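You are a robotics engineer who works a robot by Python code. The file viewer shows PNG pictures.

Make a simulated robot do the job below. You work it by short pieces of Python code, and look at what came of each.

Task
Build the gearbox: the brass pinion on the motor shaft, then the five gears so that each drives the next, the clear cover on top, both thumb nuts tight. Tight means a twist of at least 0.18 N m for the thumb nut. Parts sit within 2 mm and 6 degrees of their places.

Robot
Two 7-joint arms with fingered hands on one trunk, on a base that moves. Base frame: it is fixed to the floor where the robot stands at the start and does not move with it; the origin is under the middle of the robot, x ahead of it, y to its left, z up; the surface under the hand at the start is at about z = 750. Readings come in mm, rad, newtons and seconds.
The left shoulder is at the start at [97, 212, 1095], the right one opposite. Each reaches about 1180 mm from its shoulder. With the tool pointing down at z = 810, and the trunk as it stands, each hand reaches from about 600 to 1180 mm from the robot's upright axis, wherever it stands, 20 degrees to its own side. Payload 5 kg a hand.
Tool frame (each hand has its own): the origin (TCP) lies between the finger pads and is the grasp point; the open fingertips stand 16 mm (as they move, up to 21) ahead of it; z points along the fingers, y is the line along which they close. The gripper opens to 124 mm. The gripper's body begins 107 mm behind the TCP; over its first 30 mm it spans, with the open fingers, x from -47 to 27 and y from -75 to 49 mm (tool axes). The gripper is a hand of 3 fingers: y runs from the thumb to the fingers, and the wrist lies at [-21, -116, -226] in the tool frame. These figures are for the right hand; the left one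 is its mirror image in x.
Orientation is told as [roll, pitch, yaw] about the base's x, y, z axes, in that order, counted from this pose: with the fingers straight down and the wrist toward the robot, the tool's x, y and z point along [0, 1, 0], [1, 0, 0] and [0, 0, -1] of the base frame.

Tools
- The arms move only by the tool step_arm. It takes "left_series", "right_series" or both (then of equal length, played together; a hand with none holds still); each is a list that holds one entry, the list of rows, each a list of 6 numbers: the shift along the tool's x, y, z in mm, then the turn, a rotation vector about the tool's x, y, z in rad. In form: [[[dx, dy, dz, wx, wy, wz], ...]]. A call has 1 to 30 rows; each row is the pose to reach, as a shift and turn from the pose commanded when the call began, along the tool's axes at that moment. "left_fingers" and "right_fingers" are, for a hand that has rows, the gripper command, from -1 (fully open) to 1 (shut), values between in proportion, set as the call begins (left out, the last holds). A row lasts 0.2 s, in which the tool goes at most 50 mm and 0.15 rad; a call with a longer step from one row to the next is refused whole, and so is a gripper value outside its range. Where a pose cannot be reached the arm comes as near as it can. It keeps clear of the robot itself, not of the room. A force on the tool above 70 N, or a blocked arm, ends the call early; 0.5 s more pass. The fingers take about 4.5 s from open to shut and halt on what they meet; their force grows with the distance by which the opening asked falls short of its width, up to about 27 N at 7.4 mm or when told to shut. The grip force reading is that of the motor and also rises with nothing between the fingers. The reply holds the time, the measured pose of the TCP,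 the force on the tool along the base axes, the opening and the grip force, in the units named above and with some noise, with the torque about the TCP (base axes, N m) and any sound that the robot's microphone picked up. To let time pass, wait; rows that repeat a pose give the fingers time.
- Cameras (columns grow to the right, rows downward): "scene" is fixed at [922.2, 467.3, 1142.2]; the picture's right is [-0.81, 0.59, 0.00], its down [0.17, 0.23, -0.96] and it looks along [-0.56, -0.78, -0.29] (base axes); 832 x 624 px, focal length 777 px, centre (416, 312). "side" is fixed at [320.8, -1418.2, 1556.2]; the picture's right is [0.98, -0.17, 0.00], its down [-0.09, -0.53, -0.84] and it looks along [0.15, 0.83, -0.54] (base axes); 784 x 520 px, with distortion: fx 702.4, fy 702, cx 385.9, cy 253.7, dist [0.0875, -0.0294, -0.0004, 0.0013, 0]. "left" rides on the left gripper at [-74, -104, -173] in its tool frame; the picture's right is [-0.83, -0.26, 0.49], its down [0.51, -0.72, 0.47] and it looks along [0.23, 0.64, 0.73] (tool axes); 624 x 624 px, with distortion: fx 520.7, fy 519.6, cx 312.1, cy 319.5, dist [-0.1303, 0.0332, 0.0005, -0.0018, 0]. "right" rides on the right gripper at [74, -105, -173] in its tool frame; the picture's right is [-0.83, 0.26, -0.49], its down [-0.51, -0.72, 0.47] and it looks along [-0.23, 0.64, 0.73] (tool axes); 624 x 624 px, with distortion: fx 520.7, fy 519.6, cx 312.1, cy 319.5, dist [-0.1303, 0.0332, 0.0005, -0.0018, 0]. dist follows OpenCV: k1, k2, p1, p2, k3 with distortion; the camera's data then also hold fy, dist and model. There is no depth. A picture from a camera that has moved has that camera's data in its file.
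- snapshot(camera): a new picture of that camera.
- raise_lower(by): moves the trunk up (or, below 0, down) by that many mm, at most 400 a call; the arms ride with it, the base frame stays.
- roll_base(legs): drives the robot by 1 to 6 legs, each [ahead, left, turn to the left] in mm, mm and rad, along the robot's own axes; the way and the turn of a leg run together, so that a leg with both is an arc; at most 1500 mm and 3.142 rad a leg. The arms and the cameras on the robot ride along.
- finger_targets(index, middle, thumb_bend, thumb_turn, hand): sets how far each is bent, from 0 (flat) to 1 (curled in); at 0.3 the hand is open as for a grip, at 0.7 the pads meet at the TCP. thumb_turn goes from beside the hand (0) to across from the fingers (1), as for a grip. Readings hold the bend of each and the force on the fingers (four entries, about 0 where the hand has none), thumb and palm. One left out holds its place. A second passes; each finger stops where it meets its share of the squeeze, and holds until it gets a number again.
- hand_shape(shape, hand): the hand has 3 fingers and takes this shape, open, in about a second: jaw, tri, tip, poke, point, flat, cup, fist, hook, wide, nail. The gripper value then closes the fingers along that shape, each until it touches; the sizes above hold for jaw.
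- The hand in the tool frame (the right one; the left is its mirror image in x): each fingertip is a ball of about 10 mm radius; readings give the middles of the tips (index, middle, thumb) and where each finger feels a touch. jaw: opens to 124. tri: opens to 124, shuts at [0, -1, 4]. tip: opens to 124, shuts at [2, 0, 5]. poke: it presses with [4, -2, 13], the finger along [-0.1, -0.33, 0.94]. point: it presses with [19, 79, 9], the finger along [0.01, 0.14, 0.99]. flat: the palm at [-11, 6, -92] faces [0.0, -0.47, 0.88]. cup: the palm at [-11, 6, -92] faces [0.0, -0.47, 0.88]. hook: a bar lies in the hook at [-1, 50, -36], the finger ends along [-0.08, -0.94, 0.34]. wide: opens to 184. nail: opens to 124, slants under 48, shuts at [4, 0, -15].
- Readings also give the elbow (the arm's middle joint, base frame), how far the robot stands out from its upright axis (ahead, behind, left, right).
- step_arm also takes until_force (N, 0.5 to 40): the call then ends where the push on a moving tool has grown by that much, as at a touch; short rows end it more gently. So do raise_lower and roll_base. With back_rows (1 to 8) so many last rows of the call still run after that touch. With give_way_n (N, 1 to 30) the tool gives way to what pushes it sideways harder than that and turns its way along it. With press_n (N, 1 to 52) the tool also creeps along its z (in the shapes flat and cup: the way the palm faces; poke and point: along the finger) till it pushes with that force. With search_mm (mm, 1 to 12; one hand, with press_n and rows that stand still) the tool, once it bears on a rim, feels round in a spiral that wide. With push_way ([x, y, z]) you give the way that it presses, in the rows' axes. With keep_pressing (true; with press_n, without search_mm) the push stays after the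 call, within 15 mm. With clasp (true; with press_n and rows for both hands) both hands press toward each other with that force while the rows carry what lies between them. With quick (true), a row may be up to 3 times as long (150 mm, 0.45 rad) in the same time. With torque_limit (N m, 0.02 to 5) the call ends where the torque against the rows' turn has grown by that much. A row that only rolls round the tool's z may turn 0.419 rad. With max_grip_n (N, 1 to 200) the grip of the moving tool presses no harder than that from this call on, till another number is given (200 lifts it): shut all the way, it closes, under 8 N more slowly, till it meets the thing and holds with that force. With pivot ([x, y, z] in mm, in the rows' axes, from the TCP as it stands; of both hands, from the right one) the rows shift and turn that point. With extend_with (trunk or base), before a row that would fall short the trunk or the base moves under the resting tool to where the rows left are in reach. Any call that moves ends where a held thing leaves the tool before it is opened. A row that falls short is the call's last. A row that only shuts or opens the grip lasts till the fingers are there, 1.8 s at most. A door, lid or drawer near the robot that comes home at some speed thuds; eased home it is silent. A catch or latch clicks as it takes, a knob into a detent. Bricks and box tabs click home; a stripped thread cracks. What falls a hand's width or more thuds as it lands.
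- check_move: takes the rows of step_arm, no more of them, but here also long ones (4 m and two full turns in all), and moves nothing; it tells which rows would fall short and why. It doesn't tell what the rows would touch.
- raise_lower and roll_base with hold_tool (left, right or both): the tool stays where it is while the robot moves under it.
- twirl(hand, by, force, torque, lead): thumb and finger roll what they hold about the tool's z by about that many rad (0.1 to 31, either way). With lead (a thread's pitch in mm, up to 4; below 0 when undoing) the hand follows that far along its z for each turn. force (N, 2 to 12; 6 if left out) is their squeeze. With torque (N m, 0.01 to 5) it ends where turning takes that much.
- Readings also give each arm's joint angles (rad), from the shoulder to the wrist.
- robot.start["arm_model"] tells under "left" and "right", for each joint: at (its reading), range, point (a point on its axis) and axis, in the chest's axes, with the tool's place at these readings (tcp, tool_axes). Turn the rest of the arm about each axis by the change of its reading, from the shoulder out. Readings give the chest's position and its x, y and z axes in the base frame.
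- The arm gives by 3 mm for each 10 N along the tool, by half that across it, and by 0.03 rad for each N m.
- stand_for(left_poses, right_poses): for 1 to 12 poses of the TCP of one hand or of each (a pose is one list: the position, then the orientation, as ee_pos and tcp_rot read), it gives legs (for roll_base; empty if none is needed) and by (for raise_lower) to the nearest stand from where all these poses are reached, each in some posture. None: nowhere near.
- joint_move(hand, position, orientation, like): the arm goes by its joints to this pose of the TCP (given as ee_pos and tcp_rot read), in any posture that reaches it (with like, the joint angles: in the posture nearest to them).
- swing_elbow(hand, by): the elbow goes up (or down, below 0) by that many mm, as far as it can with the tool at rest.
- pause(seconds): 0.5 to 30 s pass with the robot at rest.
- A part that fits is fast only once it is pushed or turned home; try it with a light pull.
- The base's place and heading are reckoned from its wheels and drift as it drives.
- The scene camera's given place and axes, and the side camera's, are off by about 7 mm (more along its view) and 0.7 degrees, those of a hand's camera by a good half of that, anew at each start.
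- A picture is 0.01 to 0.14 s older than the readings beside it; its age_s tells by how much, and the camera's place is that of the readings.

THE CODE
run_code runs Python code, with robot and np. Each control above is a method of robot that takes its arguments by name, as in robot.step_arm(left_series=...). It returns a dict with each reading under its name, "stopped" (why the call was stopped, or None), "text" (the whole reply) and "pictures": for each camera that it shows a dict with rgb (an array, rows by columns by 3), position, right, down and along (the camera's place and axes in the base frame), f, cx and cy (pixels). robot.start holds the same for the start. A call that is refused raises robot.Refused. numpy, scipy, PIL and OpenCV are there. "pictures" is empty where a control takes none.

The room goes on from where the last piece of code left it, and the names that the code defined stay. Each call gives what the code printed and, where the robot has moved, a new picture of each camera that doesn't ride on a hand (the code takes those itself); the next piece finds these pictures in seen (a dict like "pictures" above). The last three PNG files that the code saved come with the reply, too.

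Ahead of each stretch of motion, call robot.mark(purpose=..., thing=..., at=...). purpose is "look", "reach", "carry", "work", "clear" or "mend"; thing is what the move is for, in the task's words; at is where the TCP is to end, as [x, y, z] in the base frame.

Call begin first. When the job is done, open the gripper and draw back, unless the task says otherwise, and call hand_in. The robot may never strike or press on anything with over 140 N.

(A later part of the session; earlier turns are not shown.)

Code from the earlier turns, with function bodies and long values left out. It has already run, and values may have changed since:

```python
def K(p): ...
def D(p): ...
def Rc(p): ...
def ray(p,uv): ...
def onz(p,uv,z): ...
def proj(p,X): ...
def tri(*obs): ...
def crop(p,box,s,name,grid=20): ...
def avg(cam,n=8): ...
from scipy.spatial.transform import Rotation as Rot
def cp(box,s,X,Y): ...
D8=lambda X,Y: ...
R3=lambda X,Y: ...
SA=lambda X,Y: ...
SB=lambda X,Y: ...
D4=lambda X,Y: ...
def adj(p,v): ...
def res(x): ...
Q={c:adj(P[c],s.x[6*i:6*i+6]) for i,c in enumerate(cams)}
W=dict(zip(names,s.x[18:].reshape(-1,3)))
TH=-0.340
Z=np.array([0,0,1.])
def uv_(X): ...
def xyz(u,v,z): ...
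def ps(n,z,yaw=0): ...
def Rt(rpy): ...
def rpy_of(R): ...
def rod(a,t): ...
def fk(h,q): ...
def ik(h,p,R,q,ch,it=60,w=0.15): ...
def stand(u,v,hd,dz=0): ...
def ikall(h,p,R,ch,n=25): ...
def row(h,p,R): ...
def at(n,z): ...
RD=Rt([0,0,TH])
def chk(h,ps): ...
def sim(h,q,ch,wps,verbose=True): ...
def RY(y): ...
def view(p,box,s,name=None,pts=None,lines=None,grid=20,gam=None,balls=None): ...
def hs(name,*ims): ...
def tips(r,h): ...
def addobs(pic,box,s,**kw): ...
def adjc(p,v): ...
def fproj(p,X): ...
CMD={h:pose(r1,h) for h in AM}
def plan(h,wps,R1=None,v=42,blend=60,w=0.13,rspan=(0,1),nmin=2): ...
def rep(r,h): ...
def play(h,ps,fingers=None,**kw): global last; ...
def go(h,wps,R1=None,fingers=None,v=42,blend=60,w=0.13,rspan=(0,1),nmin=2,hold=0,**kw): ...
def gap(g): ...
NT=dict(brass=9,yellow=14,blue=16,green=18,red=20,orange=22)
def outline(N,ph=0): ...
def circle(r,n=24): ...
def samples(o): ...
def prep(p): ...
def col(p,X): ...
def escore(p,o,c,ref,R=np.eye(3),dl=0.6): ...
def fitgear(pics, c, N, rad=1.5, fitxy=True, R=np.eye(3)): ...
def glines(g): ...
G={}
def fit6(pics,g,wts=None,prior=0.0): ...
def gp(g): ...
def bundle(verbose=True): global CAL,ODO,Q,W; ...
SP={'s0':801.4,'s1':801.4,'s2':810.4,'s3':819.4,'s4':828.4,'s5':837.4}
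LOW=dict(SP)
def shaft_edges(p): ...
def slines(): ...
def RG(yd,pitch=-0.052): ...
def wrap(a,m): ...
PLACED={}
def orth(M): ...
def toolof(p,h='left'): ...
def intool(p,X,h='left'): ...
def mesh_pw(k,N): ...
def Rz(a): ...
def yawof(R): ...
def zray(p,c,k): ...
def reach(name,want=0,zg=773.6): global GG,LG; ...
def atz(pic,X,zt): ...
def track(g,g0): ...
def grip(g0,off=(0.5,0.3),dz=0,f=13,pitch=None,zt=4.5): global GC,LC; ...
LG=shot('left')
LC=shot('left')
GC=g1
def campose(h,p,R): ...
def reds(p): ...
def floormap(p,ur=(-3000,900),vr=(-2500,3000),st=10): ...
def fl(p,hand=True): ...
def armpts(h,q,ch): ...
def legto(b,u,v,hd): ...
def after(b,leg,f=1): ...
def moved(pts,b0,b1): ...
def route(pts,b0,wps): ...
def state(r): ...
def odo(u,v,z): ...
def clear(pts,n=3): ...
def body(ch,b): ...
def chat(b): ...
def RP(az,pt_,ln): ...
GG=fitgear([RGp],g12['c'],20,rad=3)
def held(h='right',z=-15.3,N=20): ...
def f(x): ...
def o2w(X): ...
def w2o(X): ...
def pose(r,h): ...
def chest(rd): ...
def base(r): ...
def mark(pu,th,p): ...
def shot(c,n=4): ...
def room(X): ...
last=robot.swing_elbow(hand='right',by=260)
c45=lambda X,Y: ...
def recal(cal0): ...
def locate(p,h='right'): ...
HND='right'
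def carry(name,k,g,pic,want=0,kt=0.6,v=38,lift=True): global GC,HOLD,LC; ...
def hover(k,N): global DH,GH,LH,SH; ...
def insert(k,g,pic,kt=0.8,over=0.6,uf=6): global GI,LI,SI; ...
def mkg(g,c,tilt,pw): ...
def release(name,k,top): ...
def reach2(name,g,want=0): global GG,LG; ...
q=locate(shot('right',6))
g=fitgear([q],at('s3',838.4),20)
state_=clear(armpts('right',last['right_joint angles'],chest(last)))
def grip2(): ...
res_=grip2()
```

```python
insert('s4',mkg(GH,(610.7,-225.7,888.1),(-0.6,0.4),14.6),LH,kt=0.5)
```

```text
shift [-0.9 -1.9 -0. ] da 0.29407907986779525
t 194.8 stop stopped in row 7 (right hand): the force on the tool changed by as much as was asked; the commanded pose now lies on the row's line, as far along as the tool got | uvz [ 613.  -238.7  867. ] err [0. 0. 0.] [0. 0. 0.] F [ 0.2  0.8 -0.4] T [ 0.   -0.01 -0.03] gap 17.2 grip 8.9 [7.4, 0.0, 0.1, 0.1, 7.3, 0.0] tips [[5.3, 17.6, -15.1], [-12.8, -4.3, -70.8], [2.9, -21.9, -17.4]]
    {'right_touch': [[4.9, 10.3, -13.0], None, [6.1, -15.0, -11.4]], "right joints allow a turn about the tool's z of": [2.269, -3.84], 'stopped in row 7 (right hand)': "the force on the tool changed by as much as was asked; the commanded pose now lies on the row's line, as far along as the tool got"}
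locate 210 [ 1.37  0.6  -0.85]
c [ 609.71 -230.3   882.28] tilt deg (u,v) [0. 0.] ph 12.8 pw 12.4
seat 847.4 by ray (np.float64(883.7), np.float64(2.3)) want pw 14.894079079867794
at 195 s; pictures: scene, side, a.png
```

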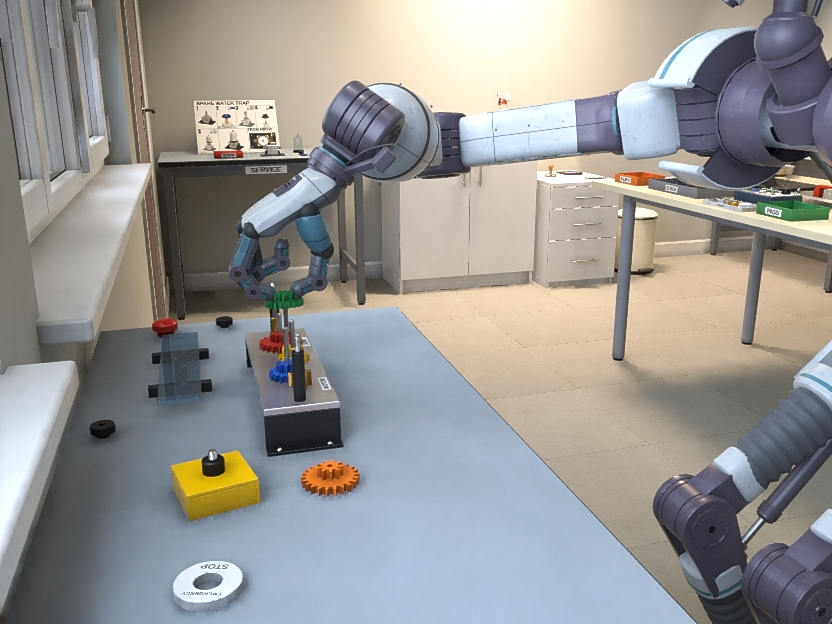

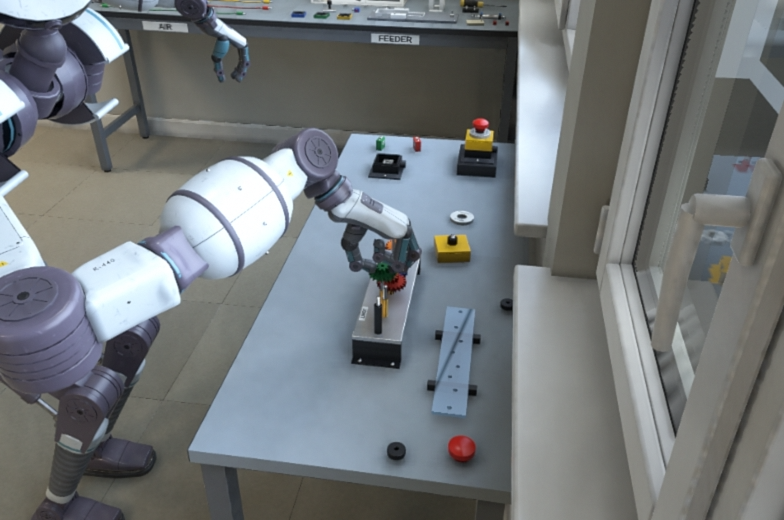

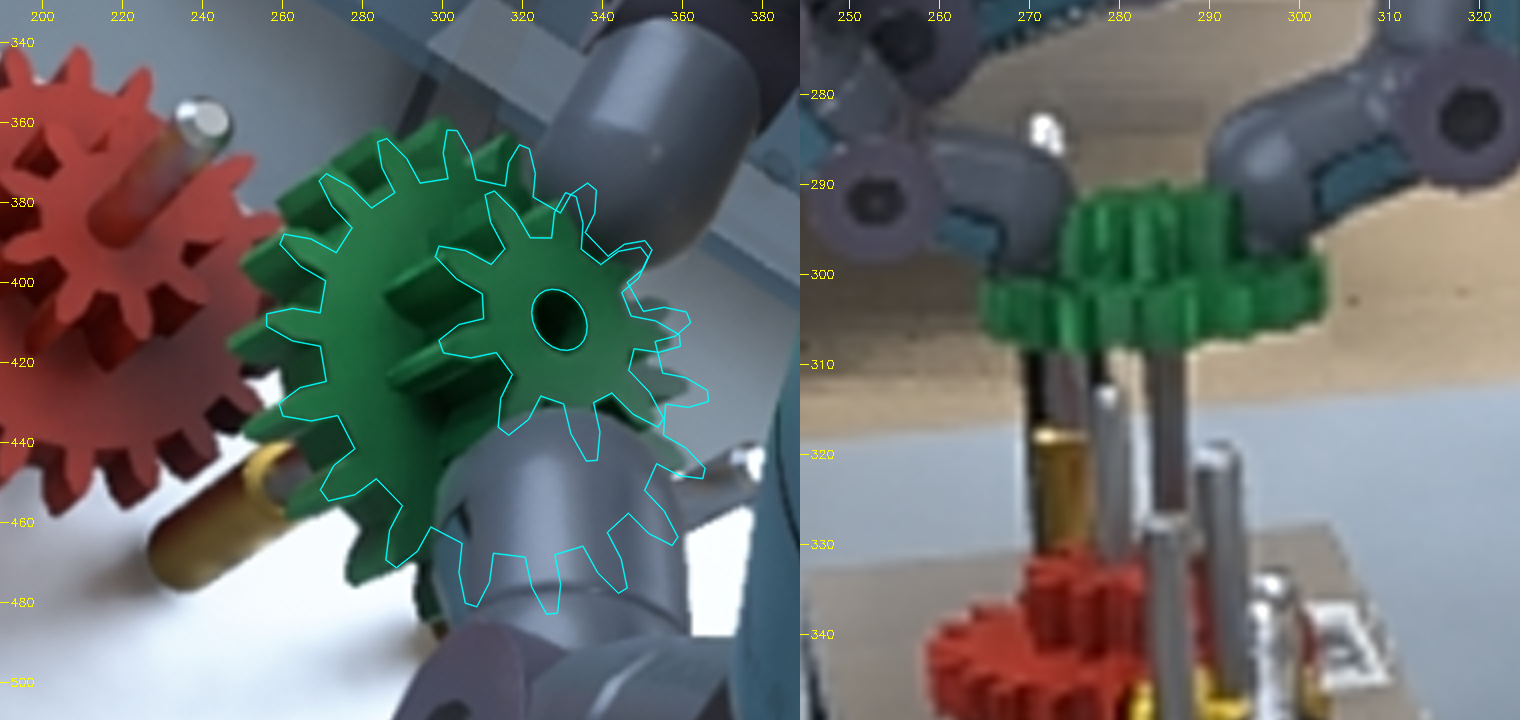

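```python
LOW['s4']=SP['s4'];hover('s4',18)
```

```text
locate 210 [ 1.37  0.6  -0.85]
c [ 609.53 -230.19  882.56] tilt deg (u,v) [0. 0.] ph 12.6 pw 12.4
c [ 608.99 -230.01  883.27] tilt deg (u,v) [-0.7 -5.6] ph 15.0 pw 14.8
c [ 609.6  -230.28  882.38] tilt deg (u,v) [-0.7 -5.2] ph 14.9 pw 14.7
shaft [ 609.911 -227.7    864.103] want pw 14.894079079867794 in tool [  8.057  -3.167 -15.927] [  8.284  -3.302 -16.105] bottom [ 609.833 -228.549  863.465]
at 195 s; pictures: a.png
```

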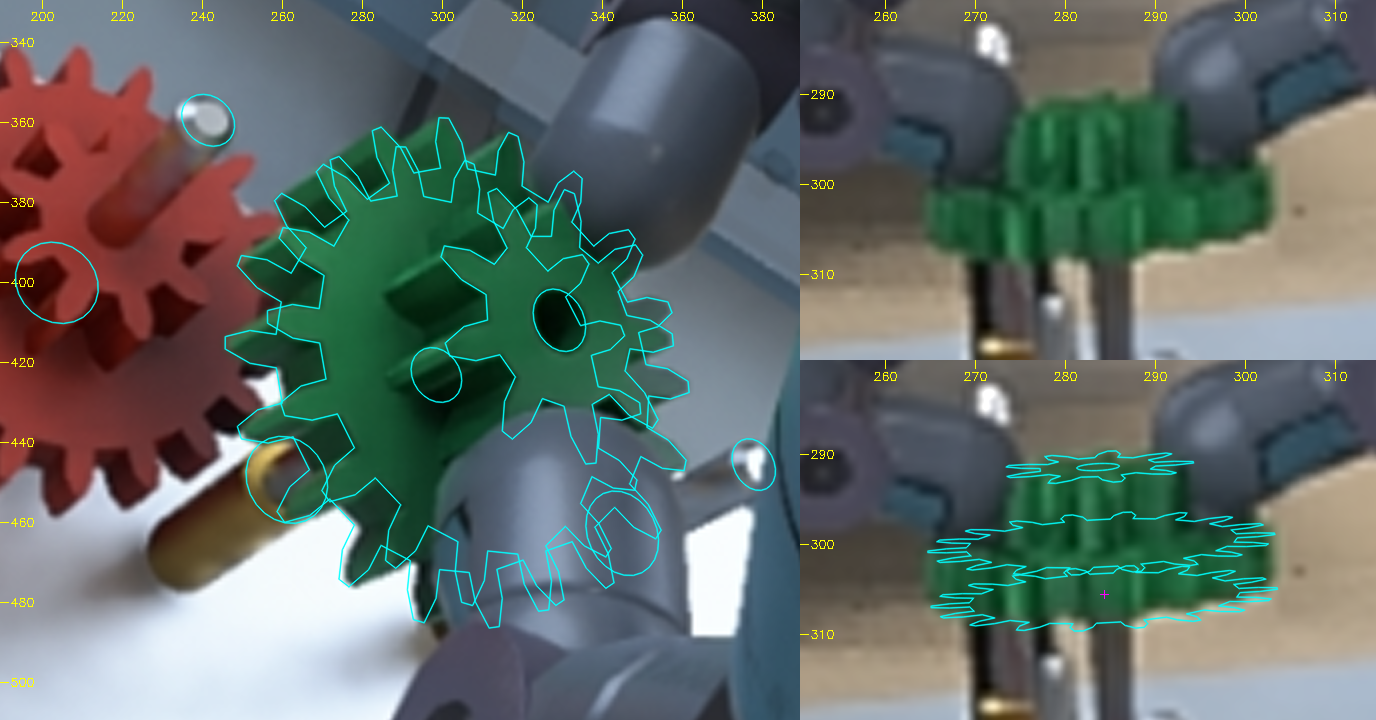

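```python
def insert(k,g,pic,kt=0.8,over=0.6,uf=6,bias=np.zeros(3)):
    global LI,SI,GI
    h=HND;p,R=CMD[h];t,_=toolof(pic,h);N=g['N'];ax=g['R'][:,2]
    da=wrap(mesh_pw(k,N)-g['pw'],2*np.pi/N);M=Rz(da)@Rot.from_rotvec(kt*np.cross(ax,Z)).as_matrix()
    b=g['c']-19*ax;t1=at(k,b[2])-M@(b-t);p1=p+(t1-t)+bias;R1=M@R;print('shift',uv_(t1-t).round(1),'da',np.degrees(da))
    hh=b[2]-864.1;tot=b[2]-SP[k]+over
    ds=([hh*.2,hh*.55,hh*.85] if hh>2 else [-0.6,-0.4])+[hh+0.8,hh+2.2,hh+4.5]+list(np.arange(hh+8,tot-3,4.8))+[tot-1.8,tot]
    play(h,[(p1-Z*d,R1) for d in ds],until_force=uf)
    if last['stopped']: CMD[h]=(np.r_[p1[:2],CMD[h][0][2]],R1)
    LI=locate(shot(h),h);SI=shot('scene');t,Rr=toolof(LI,h)
    c=t+Rr@intool(pic,g['c'],h);GI=fitgear([LI],at(k,c[2]),N);gp(GI);print('seat',SP[k]+19,'by ray',zray(LI,GI['c'],k),'want pw',np.degrees(mesh_pw(k,N)-TH)%(360/N))
    a=proj(SI,at(k,SP[k]+15)).astype(int)
    hs('a.png',view(LI,(190,330,390,510),4,lines=glines(GI)),view(SI,(a[0]-40,a[1]-50,a[0]+40,a[1]+30),9,grid=10))
mark('carry','green gear',at('s4',831))
insert('s4',GH,LH,kt=0.85)
```

```text
shift [0.1 1.1 0.7] da 0.2081793484152972
t 197.6 stop None | uvz [ 613.1 -236.3  833.5] err [-0.1  1.3  1.5] [-0.004 -0.001  0.003] F [ 0.4 -0.5  2. ] T [-0.    0.01  0.06] gap 17.0 grip 9.1 [8.3, 0.1, 0.0, 0.0, 8.0, 0.0] tips [[5.3, 17.6, -15.1], [-12.8, -4.3, -70.8], [2.0, -21.9, -16.9]]
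    {'right_touch': [[4.8, 10.9, -12.3], None, [5.0, -14.6, -10.4]], "right joints allow a turn about the tool's z of": [1.92, -3.84]}
locate 184 [ 0.47 -0.28 -1.  ]
c [ 608.01 -226.36  849.17] tilt deg (u,v) [0. 0.] ph 15.2 pw 14.8
seat 847.4 by ray (np.float64(846.5), np.float64(0.0)) want pw 14.894079079867794
at 198 s; pictures: scene, side, a.png
```

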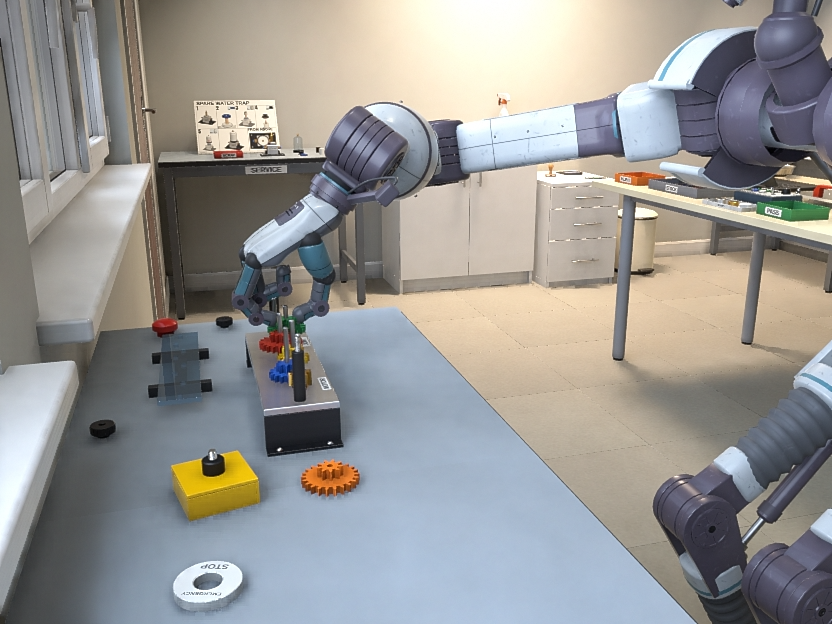

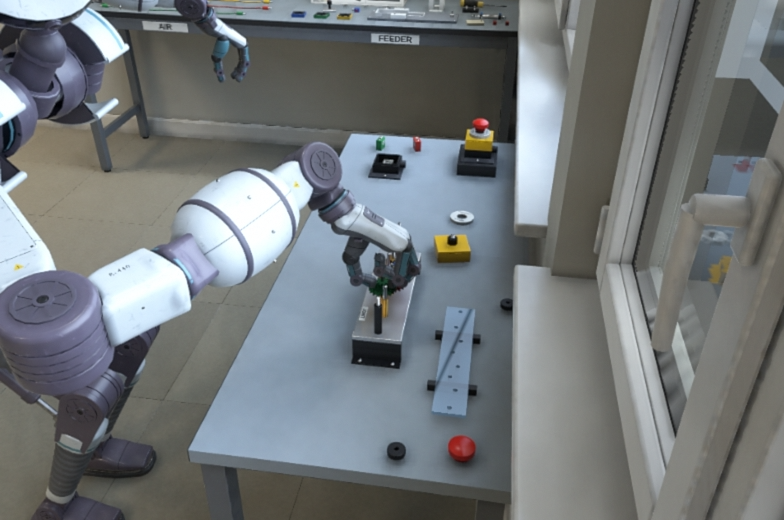

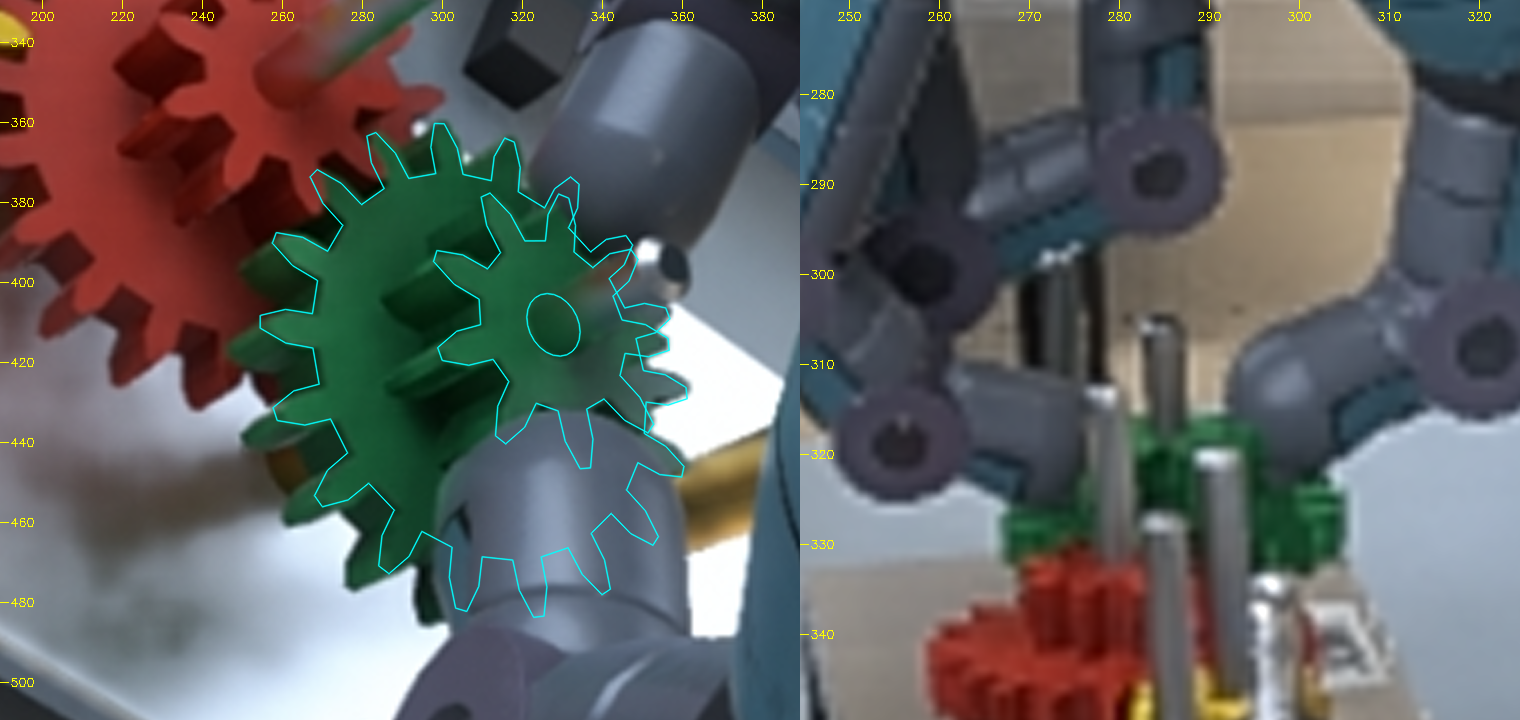

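```python
for a,b in[((259,481),(434,235)),((187,497),(466,234)),((171,465),(469.5,250.5)),((238,450),(437,251))]:
    X,e=tri((Q['scene'],a),(Q['side'],b));print(uv_(X).round(),e)
def release(name,k,top):
    h=HND;p,R=CMD[h];mark('clear',name,p+Z*70)
    play(h,[(p+Z*a,R) for a in(0.6,0.7,1.5,3.5,6)],fingers=gap(33))
    LOW[k]=top+1;q=locate(shot(h),h);g=fitgear([q],at(k,top),NT[name.split()[0]],rad=0.75);gp(g);print('shaft',uv_(W[k]),zray(q,g['c'],k));PLACED[k]=g;return q,g
q,g=release('green gear','s4',847.4)
G['orange']['c']=at('orange',769.4)
ymin=uv_(tri((Q['scene'],(259,481)),(Q['side'],(434,235)))[0])[0]
if not last['stopped'] and ymin>672: hs('a.png',view(q,(200,330,400,520),4,lines=glines(g)[:2]),reach2('orange gear',G['orange']))
```

```text
[675.  62. 775.] [0.4, 0.4]
[742.  75. 776.] [1.0, 1.0]
[755.   8. 777.] [0.7, 0.7]
[689.  -5. 778.] [0.7, 0.7]
t 199.9 stop None | uvz [ 613.7 -236.9  838.6] err [0.5 0.7 0.6] [-0.004 -0.001  0.003] F [ 0.4 -0.4 -0.2] T [ 0.    0.   -0.01] gap 33.1 grip 0.0 [0.0, 0.0, 0.1, 0.0, 0.0, 0.0] tips [[5.1, 28.3, -13.9], [-12.9, -4.3, -57.3], [2.6, -27.2, -16.5]]
    {"right joints allow a turn about the tool's z of": [1.92, -3.84]}
locate 192 [ 1.3   1.11 -0.82]
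c [ 609.24 -227.41  847.4 ] tilt deg (u,v) [0. 0.] ph 15.9 pw 15.0
shaft [ 609.911 -227.7    864.103] (np.float64(846.5), np.float64(0.1))
yaw -7.148786492647986
t 203.1 stop None | uvz [604.8  32.5 772.3] err [1.  1.9 1.3] [-0.004  0.     0.   ] F [-1.  -0.5  0.3] T [-0.    0.01 -0.01] gap 32.5 grip 0.0 [0.0, 0.1, 0.0, 0.1, 0.1, 0.0] tips [[5.1, 28.3, -13.9], [-12.6, -5.6, -55.7], [2.5, -27.0, -16.2]]
    {"right joints allow a turn about the tool's z of": [1.571, -4.189]}
c [600.61  38.77 769.4 ] tilt deg (u,v) [0. 0.] ph 3.6 pw 6.9
in tool [ 7.249 -2.804  2.468] pose [602.387  31.255 772.017]
at 203 s; pictures: scene, side, a.png
```

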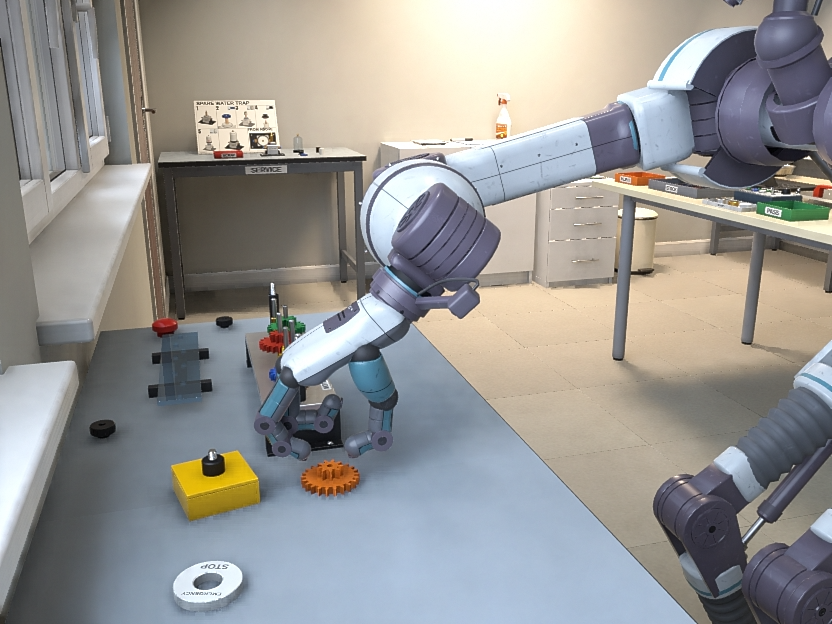

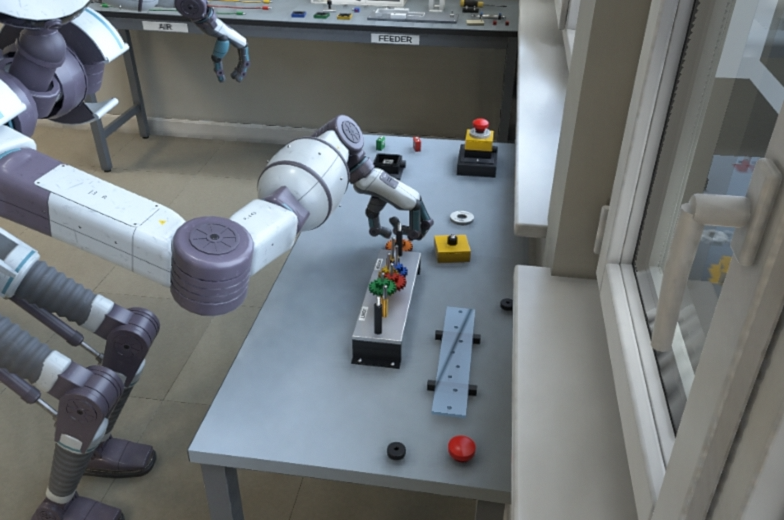

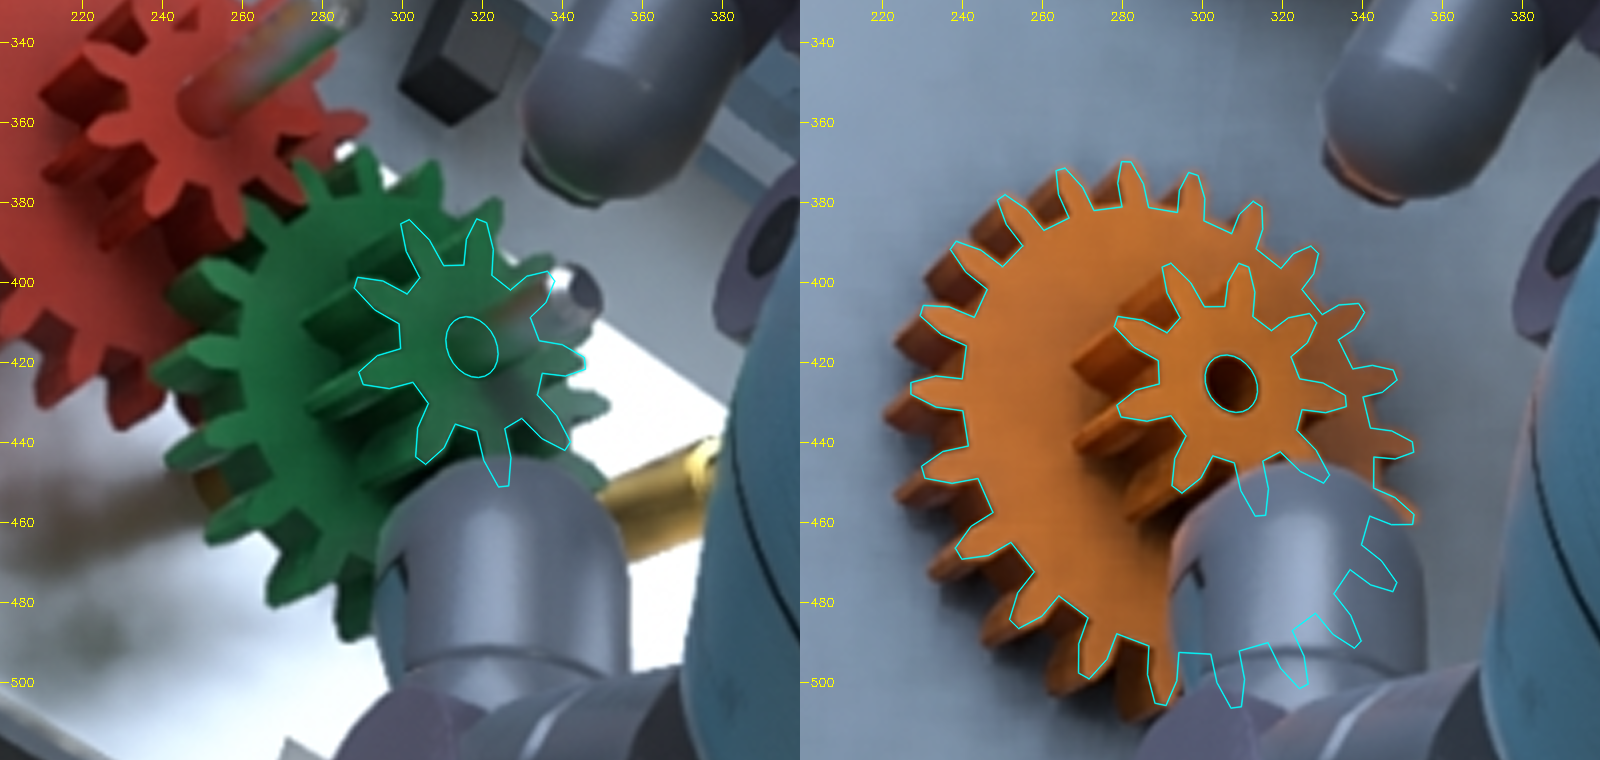

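```python
def carry(name,k,g,pic,want=0,kt=0.3,v=38):
    global HOLD,LC,GC
    h=HND;LC,GC=pic,g
    p,R=CMD[h];N=g['N'];d=intool(pic,g['c'],h);M=Rot.from_rotvec(kt*np.cross(g['R'][:,2],Z)).as_matrix()
    da=mesh_pw(k,N)-g['pw'];da=wrap(da+yawof(R)-np.radians(want),2*np.pi/N)-yawof(R)+np.radians(want)
    R1=Rz(da)@M@R;t=at(k,889.5)-R1@d;print('yaw',np.degrees(yawof(R1)));HOLD=d
    mark('carry',name,t-Z*(870.5-SP[k]))
    r=go(h,[np.r_[p[:2],908],np.r_[t[:2],905],t],R1,blend=50,rspan=(0.15,0.8),hold=3,v=v);return not r['stopped']
res_=grip2()
if res_ and not last['stopped'] and res_[1]['R'][2,2]>0.998 and last['right_finger forces'][4]>5 and last['right_finger_gap']>16:
    if carry('orange gear','s5',res_[1],res_[0],want=0): hover('s5',22)
```

```text
t 205.7 stop stopped in row 10 (right hand): the force on the tool changed by as much as was asked; the commanded pose now lies on the row's line, as far along as the tool got | uvz [601.8  31.2 753.9] err [0. 0. 0.] [-0.004  0.     0.001] F [-0.5  0.1 -0.1] T [-0.01  0.03 -0.01] gap 32.6 grip 0.0 [0.0, 0.1, 0.0, 0.0, 0.5, 0.0] tips [[5.1, 28.3, -13.9], [-12.6, -5.6, -55.7], [2.5, -27.0, -16.2]]
    {'right_touch': [None, None, [1.3, -26.8, -6.0]], "right joints allow a turn about the tool's z of": [1.571, -4.189], 'stopped in row 10 (right hand)': "the force on the tool changed by as much as was asked; the commanded pose now lies on the row's line, as far along as the tool got"}
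t 208.3 stop None | uvz [602.5  31.7 754.1] err [-0.4  1.5  0.8] [-0.004 -0.001  0.   ] F [ 0.5 -0.3  3.2] T [ 0.02 -0.02  0.06] gap 17.6 grip 8.5 [6.3, 0.1, 0.1, 0.0, 5.4, 0.0] tips [[4.2, 17.1, -14.0], [-13.2, -3.1, -69.7], [3.1, -21.8, -16.7]]
    {'left_mean force': [0.05, 0.03, -0.09], 'right_mean force': [0.5, 0.27, 2.59], 'right_touch': [[6.5, 10.6, -11.8], None, [4.2, -14.8, -12.2]], "right joints allow a turn about the tool's z of": [1.571, -4.189]}
t 209.6 stop None | uvz [602.1  32.  767.8] err [-0.8  1.8 -2.1] [-0.004  0.     0.002] F [ 1.   0.7 -0.9] T [-0.02 -0.02  0.01] gap 16.3 grip 9.1 [7.5, 0.0, 0.1, 0.0, 7.2, 0.0] tips [[4.2, 17.1, -14.0], [-13.6, -3.7, -70.8], [3.7, -22.0, -16.6]]
    {'right_touch': [[6.6, 10.5, -12.7], None, [6.2, -15.2, -11.8]], "right joints allow a turn about the tool's z of": [1.571, -4.189]}
c [596.51  40.43 785.9 ] tilt deg (u,v) [-2.  -0.4] ph 5.9 pw 8.7
in tool [  8.599  -4.167 -16.849]
yaw -4.03688517539964
t 213.3 stop None | uvz [ 623.5 -273.2  871.1] err [-1.1  0.5 -1.7] [-0.001  0.004  0.003] F [ 0.2 -0.  -0.3] T [-0.01 -0.   -0.01] gap 16.3 grip 9.2 [7.4, 0.0, 0.0, 0.0, 7.1, 0.1] tips [[4.2, 17.1, -14.0], [-13.6, -3.7, -70.8], [3.7, -22.0, -16.6]]
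    {'left_mean force': [0.2, 0.29, 0.19], 'right_mean force': [0.53, -0.02, -0.48], 'right_touch': [[5.4, 10.3, -14.2], None, [6.0, -15.2, -12.2]], "right joints allow a turn about the tool's z of": [1.92, -3.84]}
locate 120 [1.22 0.28 0.39]
c [ 619.87 -263.53  888.7 ] tilt deg (u,v) [0. 0.] ph 8.1 pw 11.2
c [ 619.61 -263.48  889.29] tilt deg (u,v) [-1.4 -0.5] ph 8.8 pw 11.9
c [ 620.04 -263.77  888.64] tilt deg (u,v) [-1.5 -0.5] ph 8.9 pw 11.9
shaft [ 620.477 -264.748  864.104] want pw 11.82575923685215 in tool [  8.611  -4.109 -16.788] [  8.599  -4.167 -16.849] bottom [ 620.534 -263.596  869.644]
at 213 s; pictures: scene, side, a.png
```

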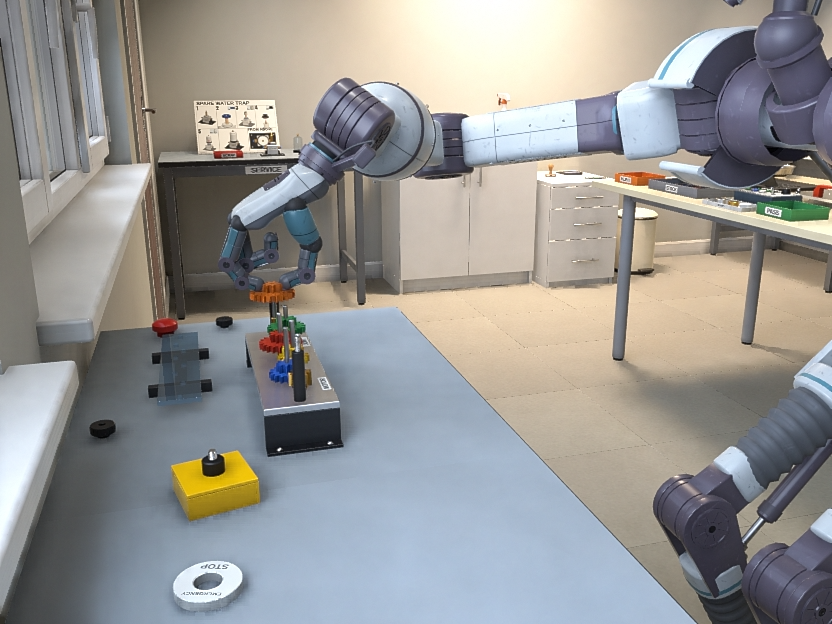

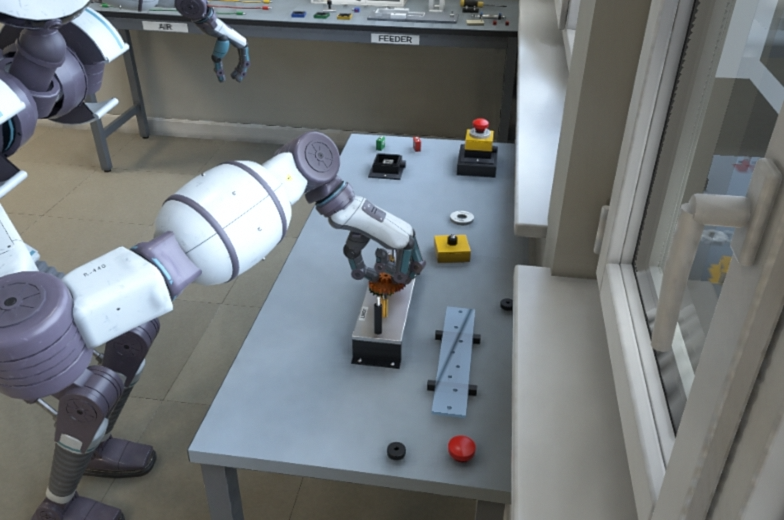

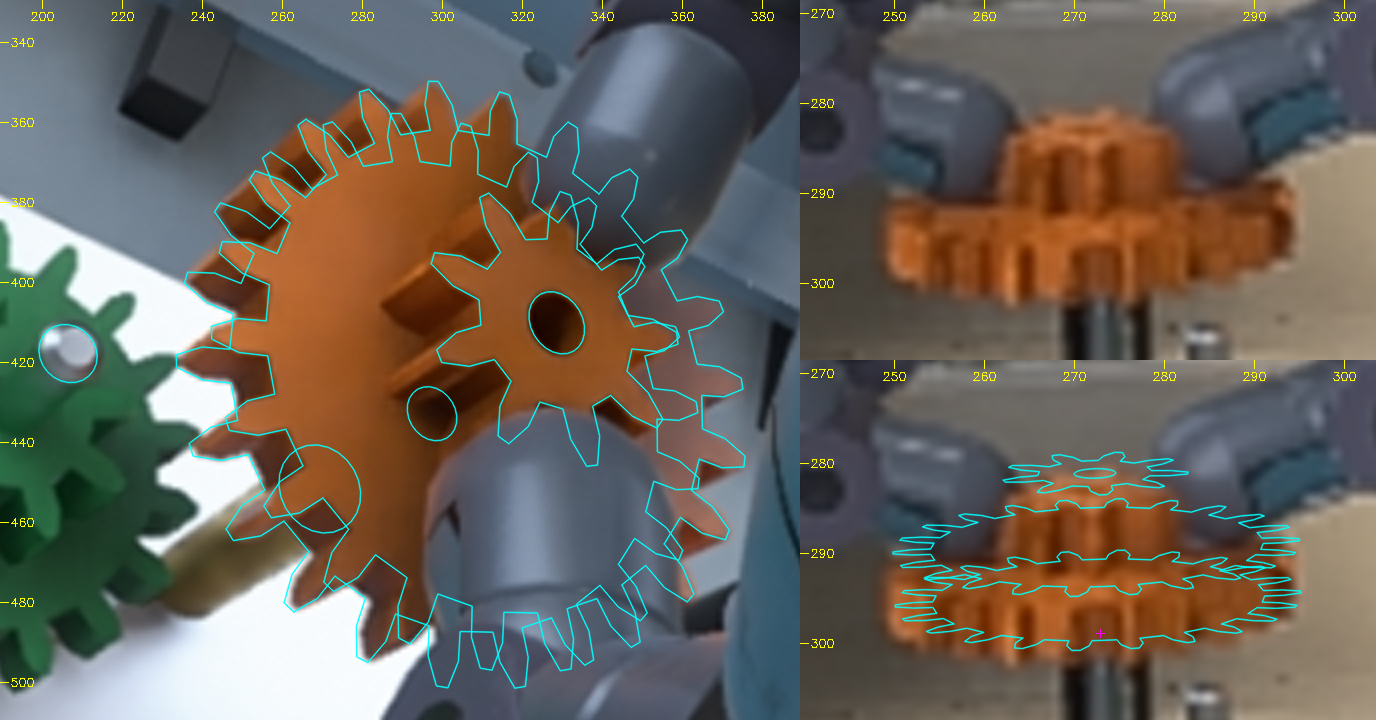

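```python
insert('s5',mkg(GH,(621.15,-264.5,886.8),(-0.7,-0.4),11.8),LH,kt=0.4)
```

```text
shift [-0.9 -0.4  0. ] da 0.025759236852149574
t 215.4 stop stopped in row 8 (right hand): the force on the tool changed by as much as was asked; the commanded pose now lies on the row's line, as far along as the tool got | uvz [ 624.9 -272.7  864.4] err [0. 0. 0.] [0. 0. 0.] F [-3.  -0.8 -0.5] T [-0.02  0.03  0.06] gap 15.9 grip 9.5 [6.0, 0.1, 0.0, 0.1, 8.9, 0.0] tips [[5.3, 15.9, -14.2], [-13.6, -3.7, -70.8], [3.6, -23.0, -16.7]]
    {'right_touch': [[6.3, 10.6, -13.1], None, [6.2, -14.5, -11.6]], "right joints allow a turn about the tool's z of": [1.92, -3.84], 'stopped in row 8 (right hand)': "the force on the tool changed by as much as was asked; the commanded pose now lies on the row's line, as far along as the tool got"}
locate 120 [1.45 0.27 0.9 ]
c [ 619.31 -264.54  880.76] tilt deg (u,v) [0. 0.] ph 8.9 pw 12.1
seat 856.4 by ray (np.float64(879.5), np.float64(0.5)) want pw 11.82575923685215
at 215 s; pictures: scene, side, a.png
```

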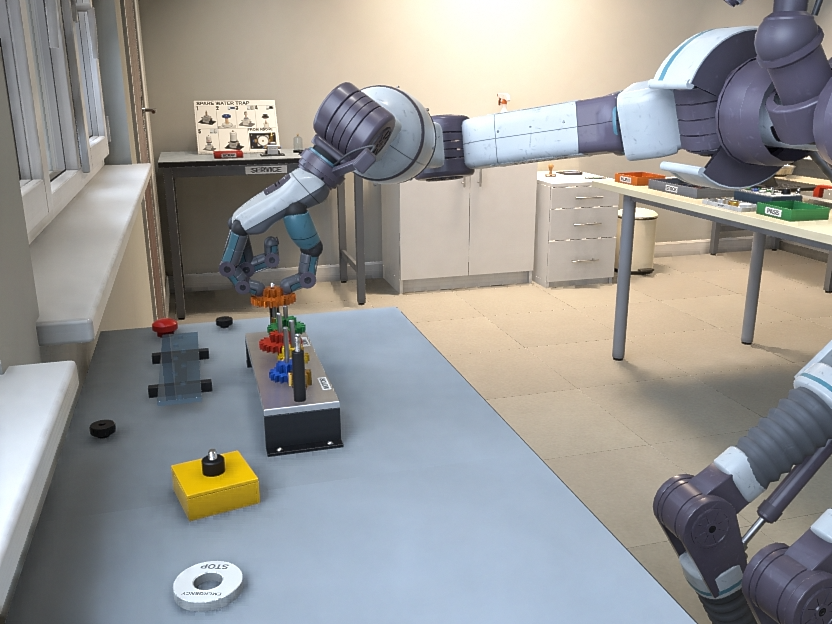

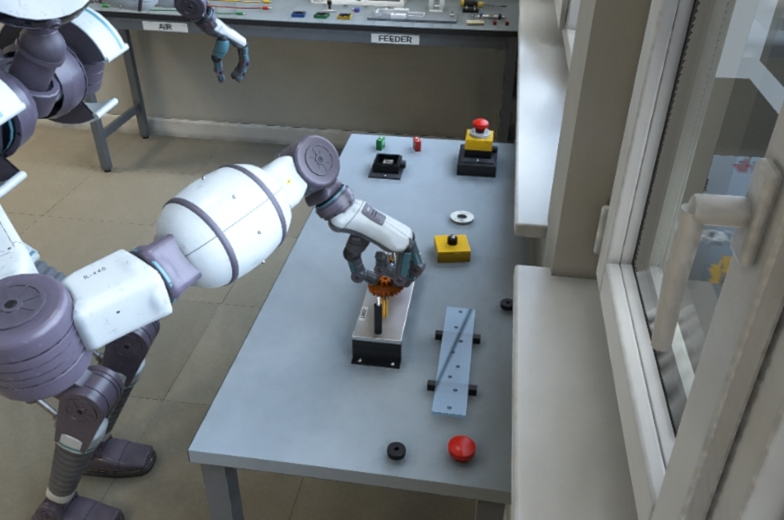

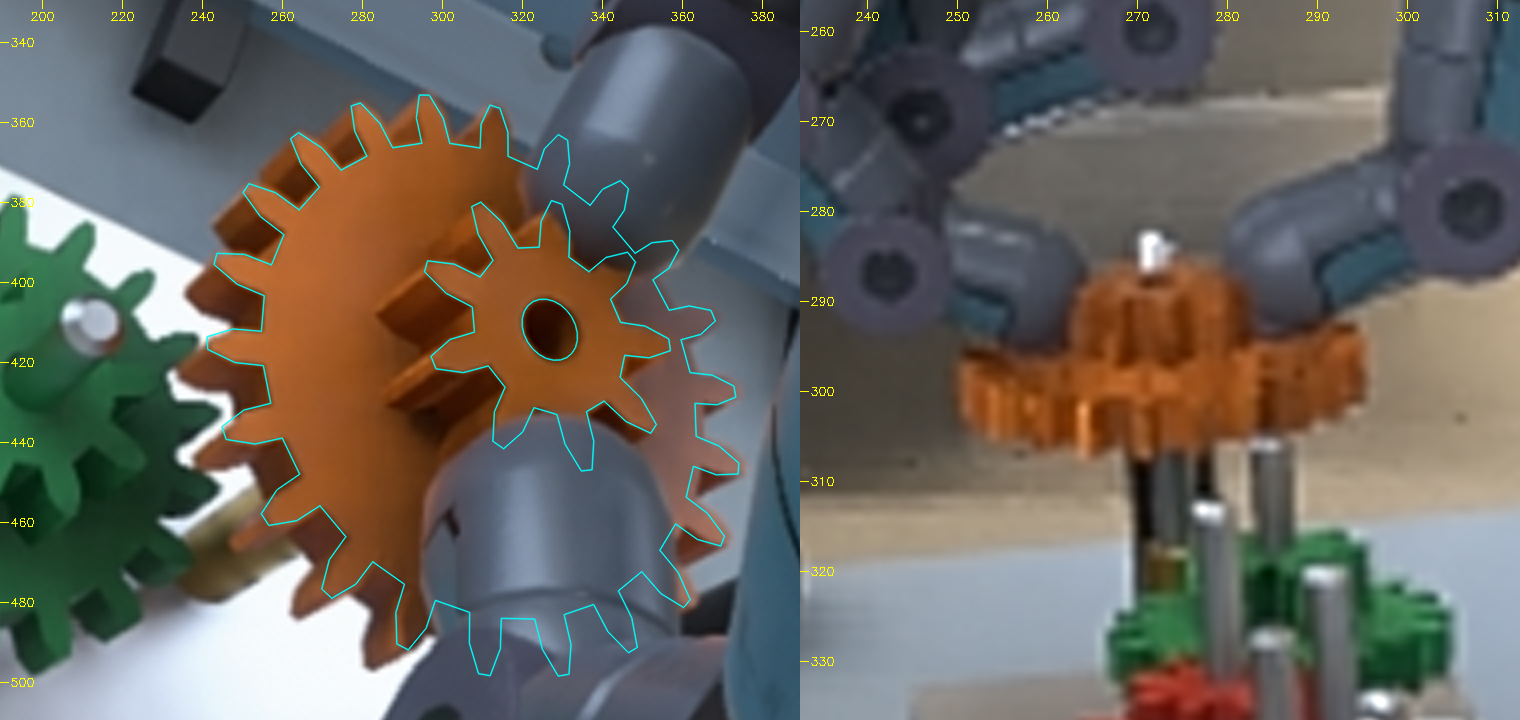

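```python
p,R=CMD['right'];p1=p+xyz(-1.1,-0.3,0)
play('right',[(p1-Z*d,R) for d in[0.5,3,7,11,15,19,22,23.3,24.3]],until_force=6)
LOW['s5']=857.5;LI=locate(shot('right'));SI=shot('scene');GI=fitgear([LI],at('s5',856.4),22);gp(GI);print(zray(LI,GI['c'],'s5'))
gi=dict(GI,c=at('s5',856.4));a=proj(SI,at('s5',850)).astype(int)
hs('a.png',view(LI,(190,330,390,510),4,lines=glines(GI)),view(SI,(a[0]-40,a[1]-40,a[0]+40,a[1]+40),9,grid=10,lines=glines(gi)));
```

```text
t 217.7 stop None | uvz [ 621.8 -273.7  841.4] err [-0.8  0.7  1.3] [ 0.002 -0.001  0.003] F [0.3 0.2 2.4] T [ 0.01  0.03 -0.04] gap 17.5 grip 6.6 [5.3, 0.1, 0.0, 0.1, 3.9, 0.1] tips [[5.4, 16.7, -13.8], [-12.4, -4.1, -68.0], [2.6, -22.7, -16.3]]
    {'right_touch': [[6.4, 11.3, -12.7], None, [3.9, -14.1, -15.1]], "right joints allow a turn about the tool's z of": [1.92, -3.84]}
locate 104 [ 1.78  0.09 -1.15]
c [ 619.39 -264.5   856.4 ] tilt deg (u,v) [0. 0.] ph 8.3 pw 11.4
(np.float64(855.2), np.float64(0.5))
at 218 s; pictures: scene, side, a.png
```

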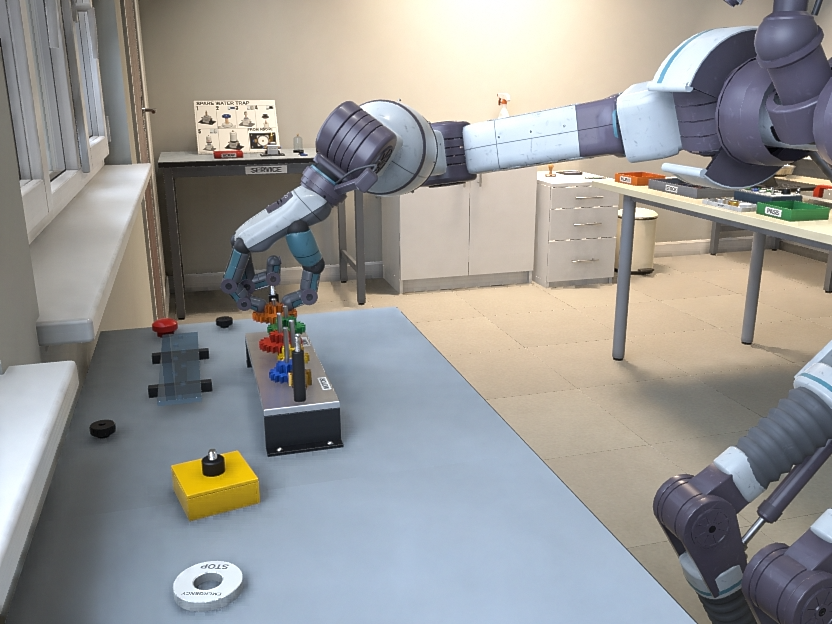

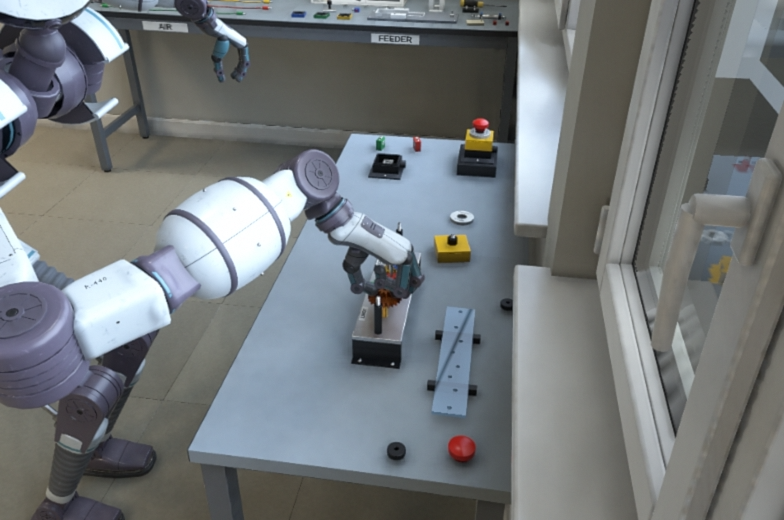

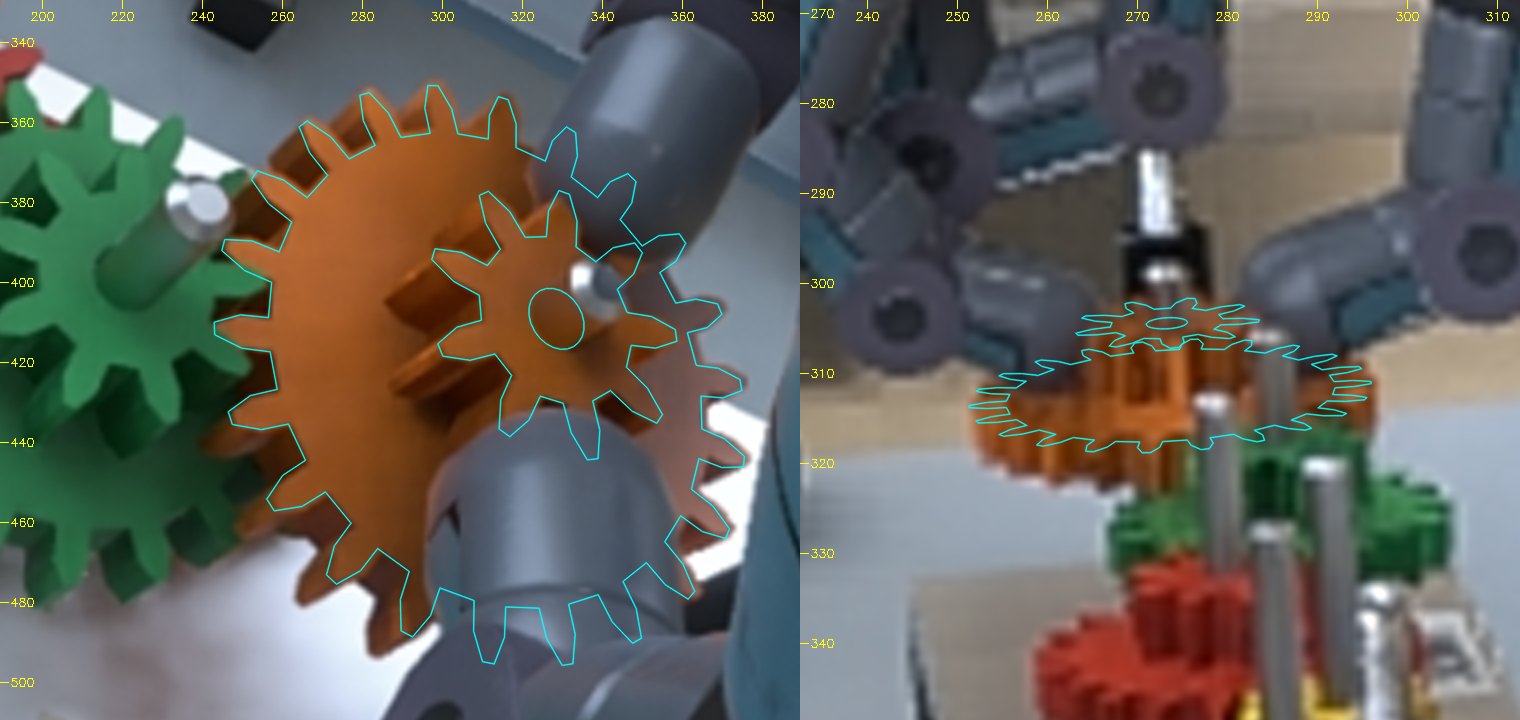

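```python
q,g=release('orange gear','s5',856.4)
W['mid']=(W['postA']+W['postB'])/2;W['cover']=xyz(748,-314,769.5);print([uv_(W[k]).round(1) for k in['cov_nA','cov_fA','cov_fB','cov_nB','h2','h7']])
seq=[(CMD['right'][0]+Z*70,RD),(at('cover',900),RD),(at('cover',772),RD),(at('cover',900),RD),(xyz(690,-250,905),RY(0.8)),(xyz(660,-230,905),RY(1.57)),(xyz(630,-200,905),RY(2.4)),(at('mid',895),RY(3.1415)),(at('mid',864),RY(3.1415))]
r=chk('right',seq);print(last['right_joint angles'])
```

```text
t 219.9 stop None | uvz [ 624.1 -271.3  846.6] err [1.6 3.1 0.5] [ 0.002 -0.001  0.003] F [-0.3 -0.5 -0.2] T [ 0.01 -0.01 -0.01] gap 33.0 grip 0.1 [0.1, 0.1, 0.1, 0.1, 0.0, 0.0] tips [[3.9, 27.3, -13.5], [-13.0, -4.2, -57.2], [2.9, -27.2, -15.8]]
    {"right joints allow a turn about the tool's z of": [1.92, -3.84]}
locate 120 [ 0.31  1.2  -1.39]
c [ 619.65 -264.83  856.4 ] tilt deg (u,v) [0. 0.] ph 8.7 pw 11.5
shaft [ 620.477 -264.748  864.104] (np.float64(855.6), np.float64(0.6))
[array([ 722.6, -180.4,  765.8]), array([ 775.1, -180.1,  767.6]), array([ 773.6, -450.6,  770.8]), array([ 721.8, -450.6,  770.3]), array([ 754.3, -276. ,  770.2]), array([ 747.7, -438.5,  770.3])]
right right hand would fall short: row 8, 9 (row 8: joint 3, 7 at its end (1 is at the shoulder); short by 5.0 mm and 0.768 rad; another posture of the arm reaches the last pose; with extend_with the robot looks for a place from which the rows are in reach)
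right fingertips at the last pose, as now bent (base frame): [[534.0, -370.0, 878.0], [569.0, -363.0, 921.0], [586.0, -385.0, 880.0]]
[1.89, 0.887, -1.253, 1.955, 0.813, -1.426, 1.134]
at 220 s; pictures: scene, side
```

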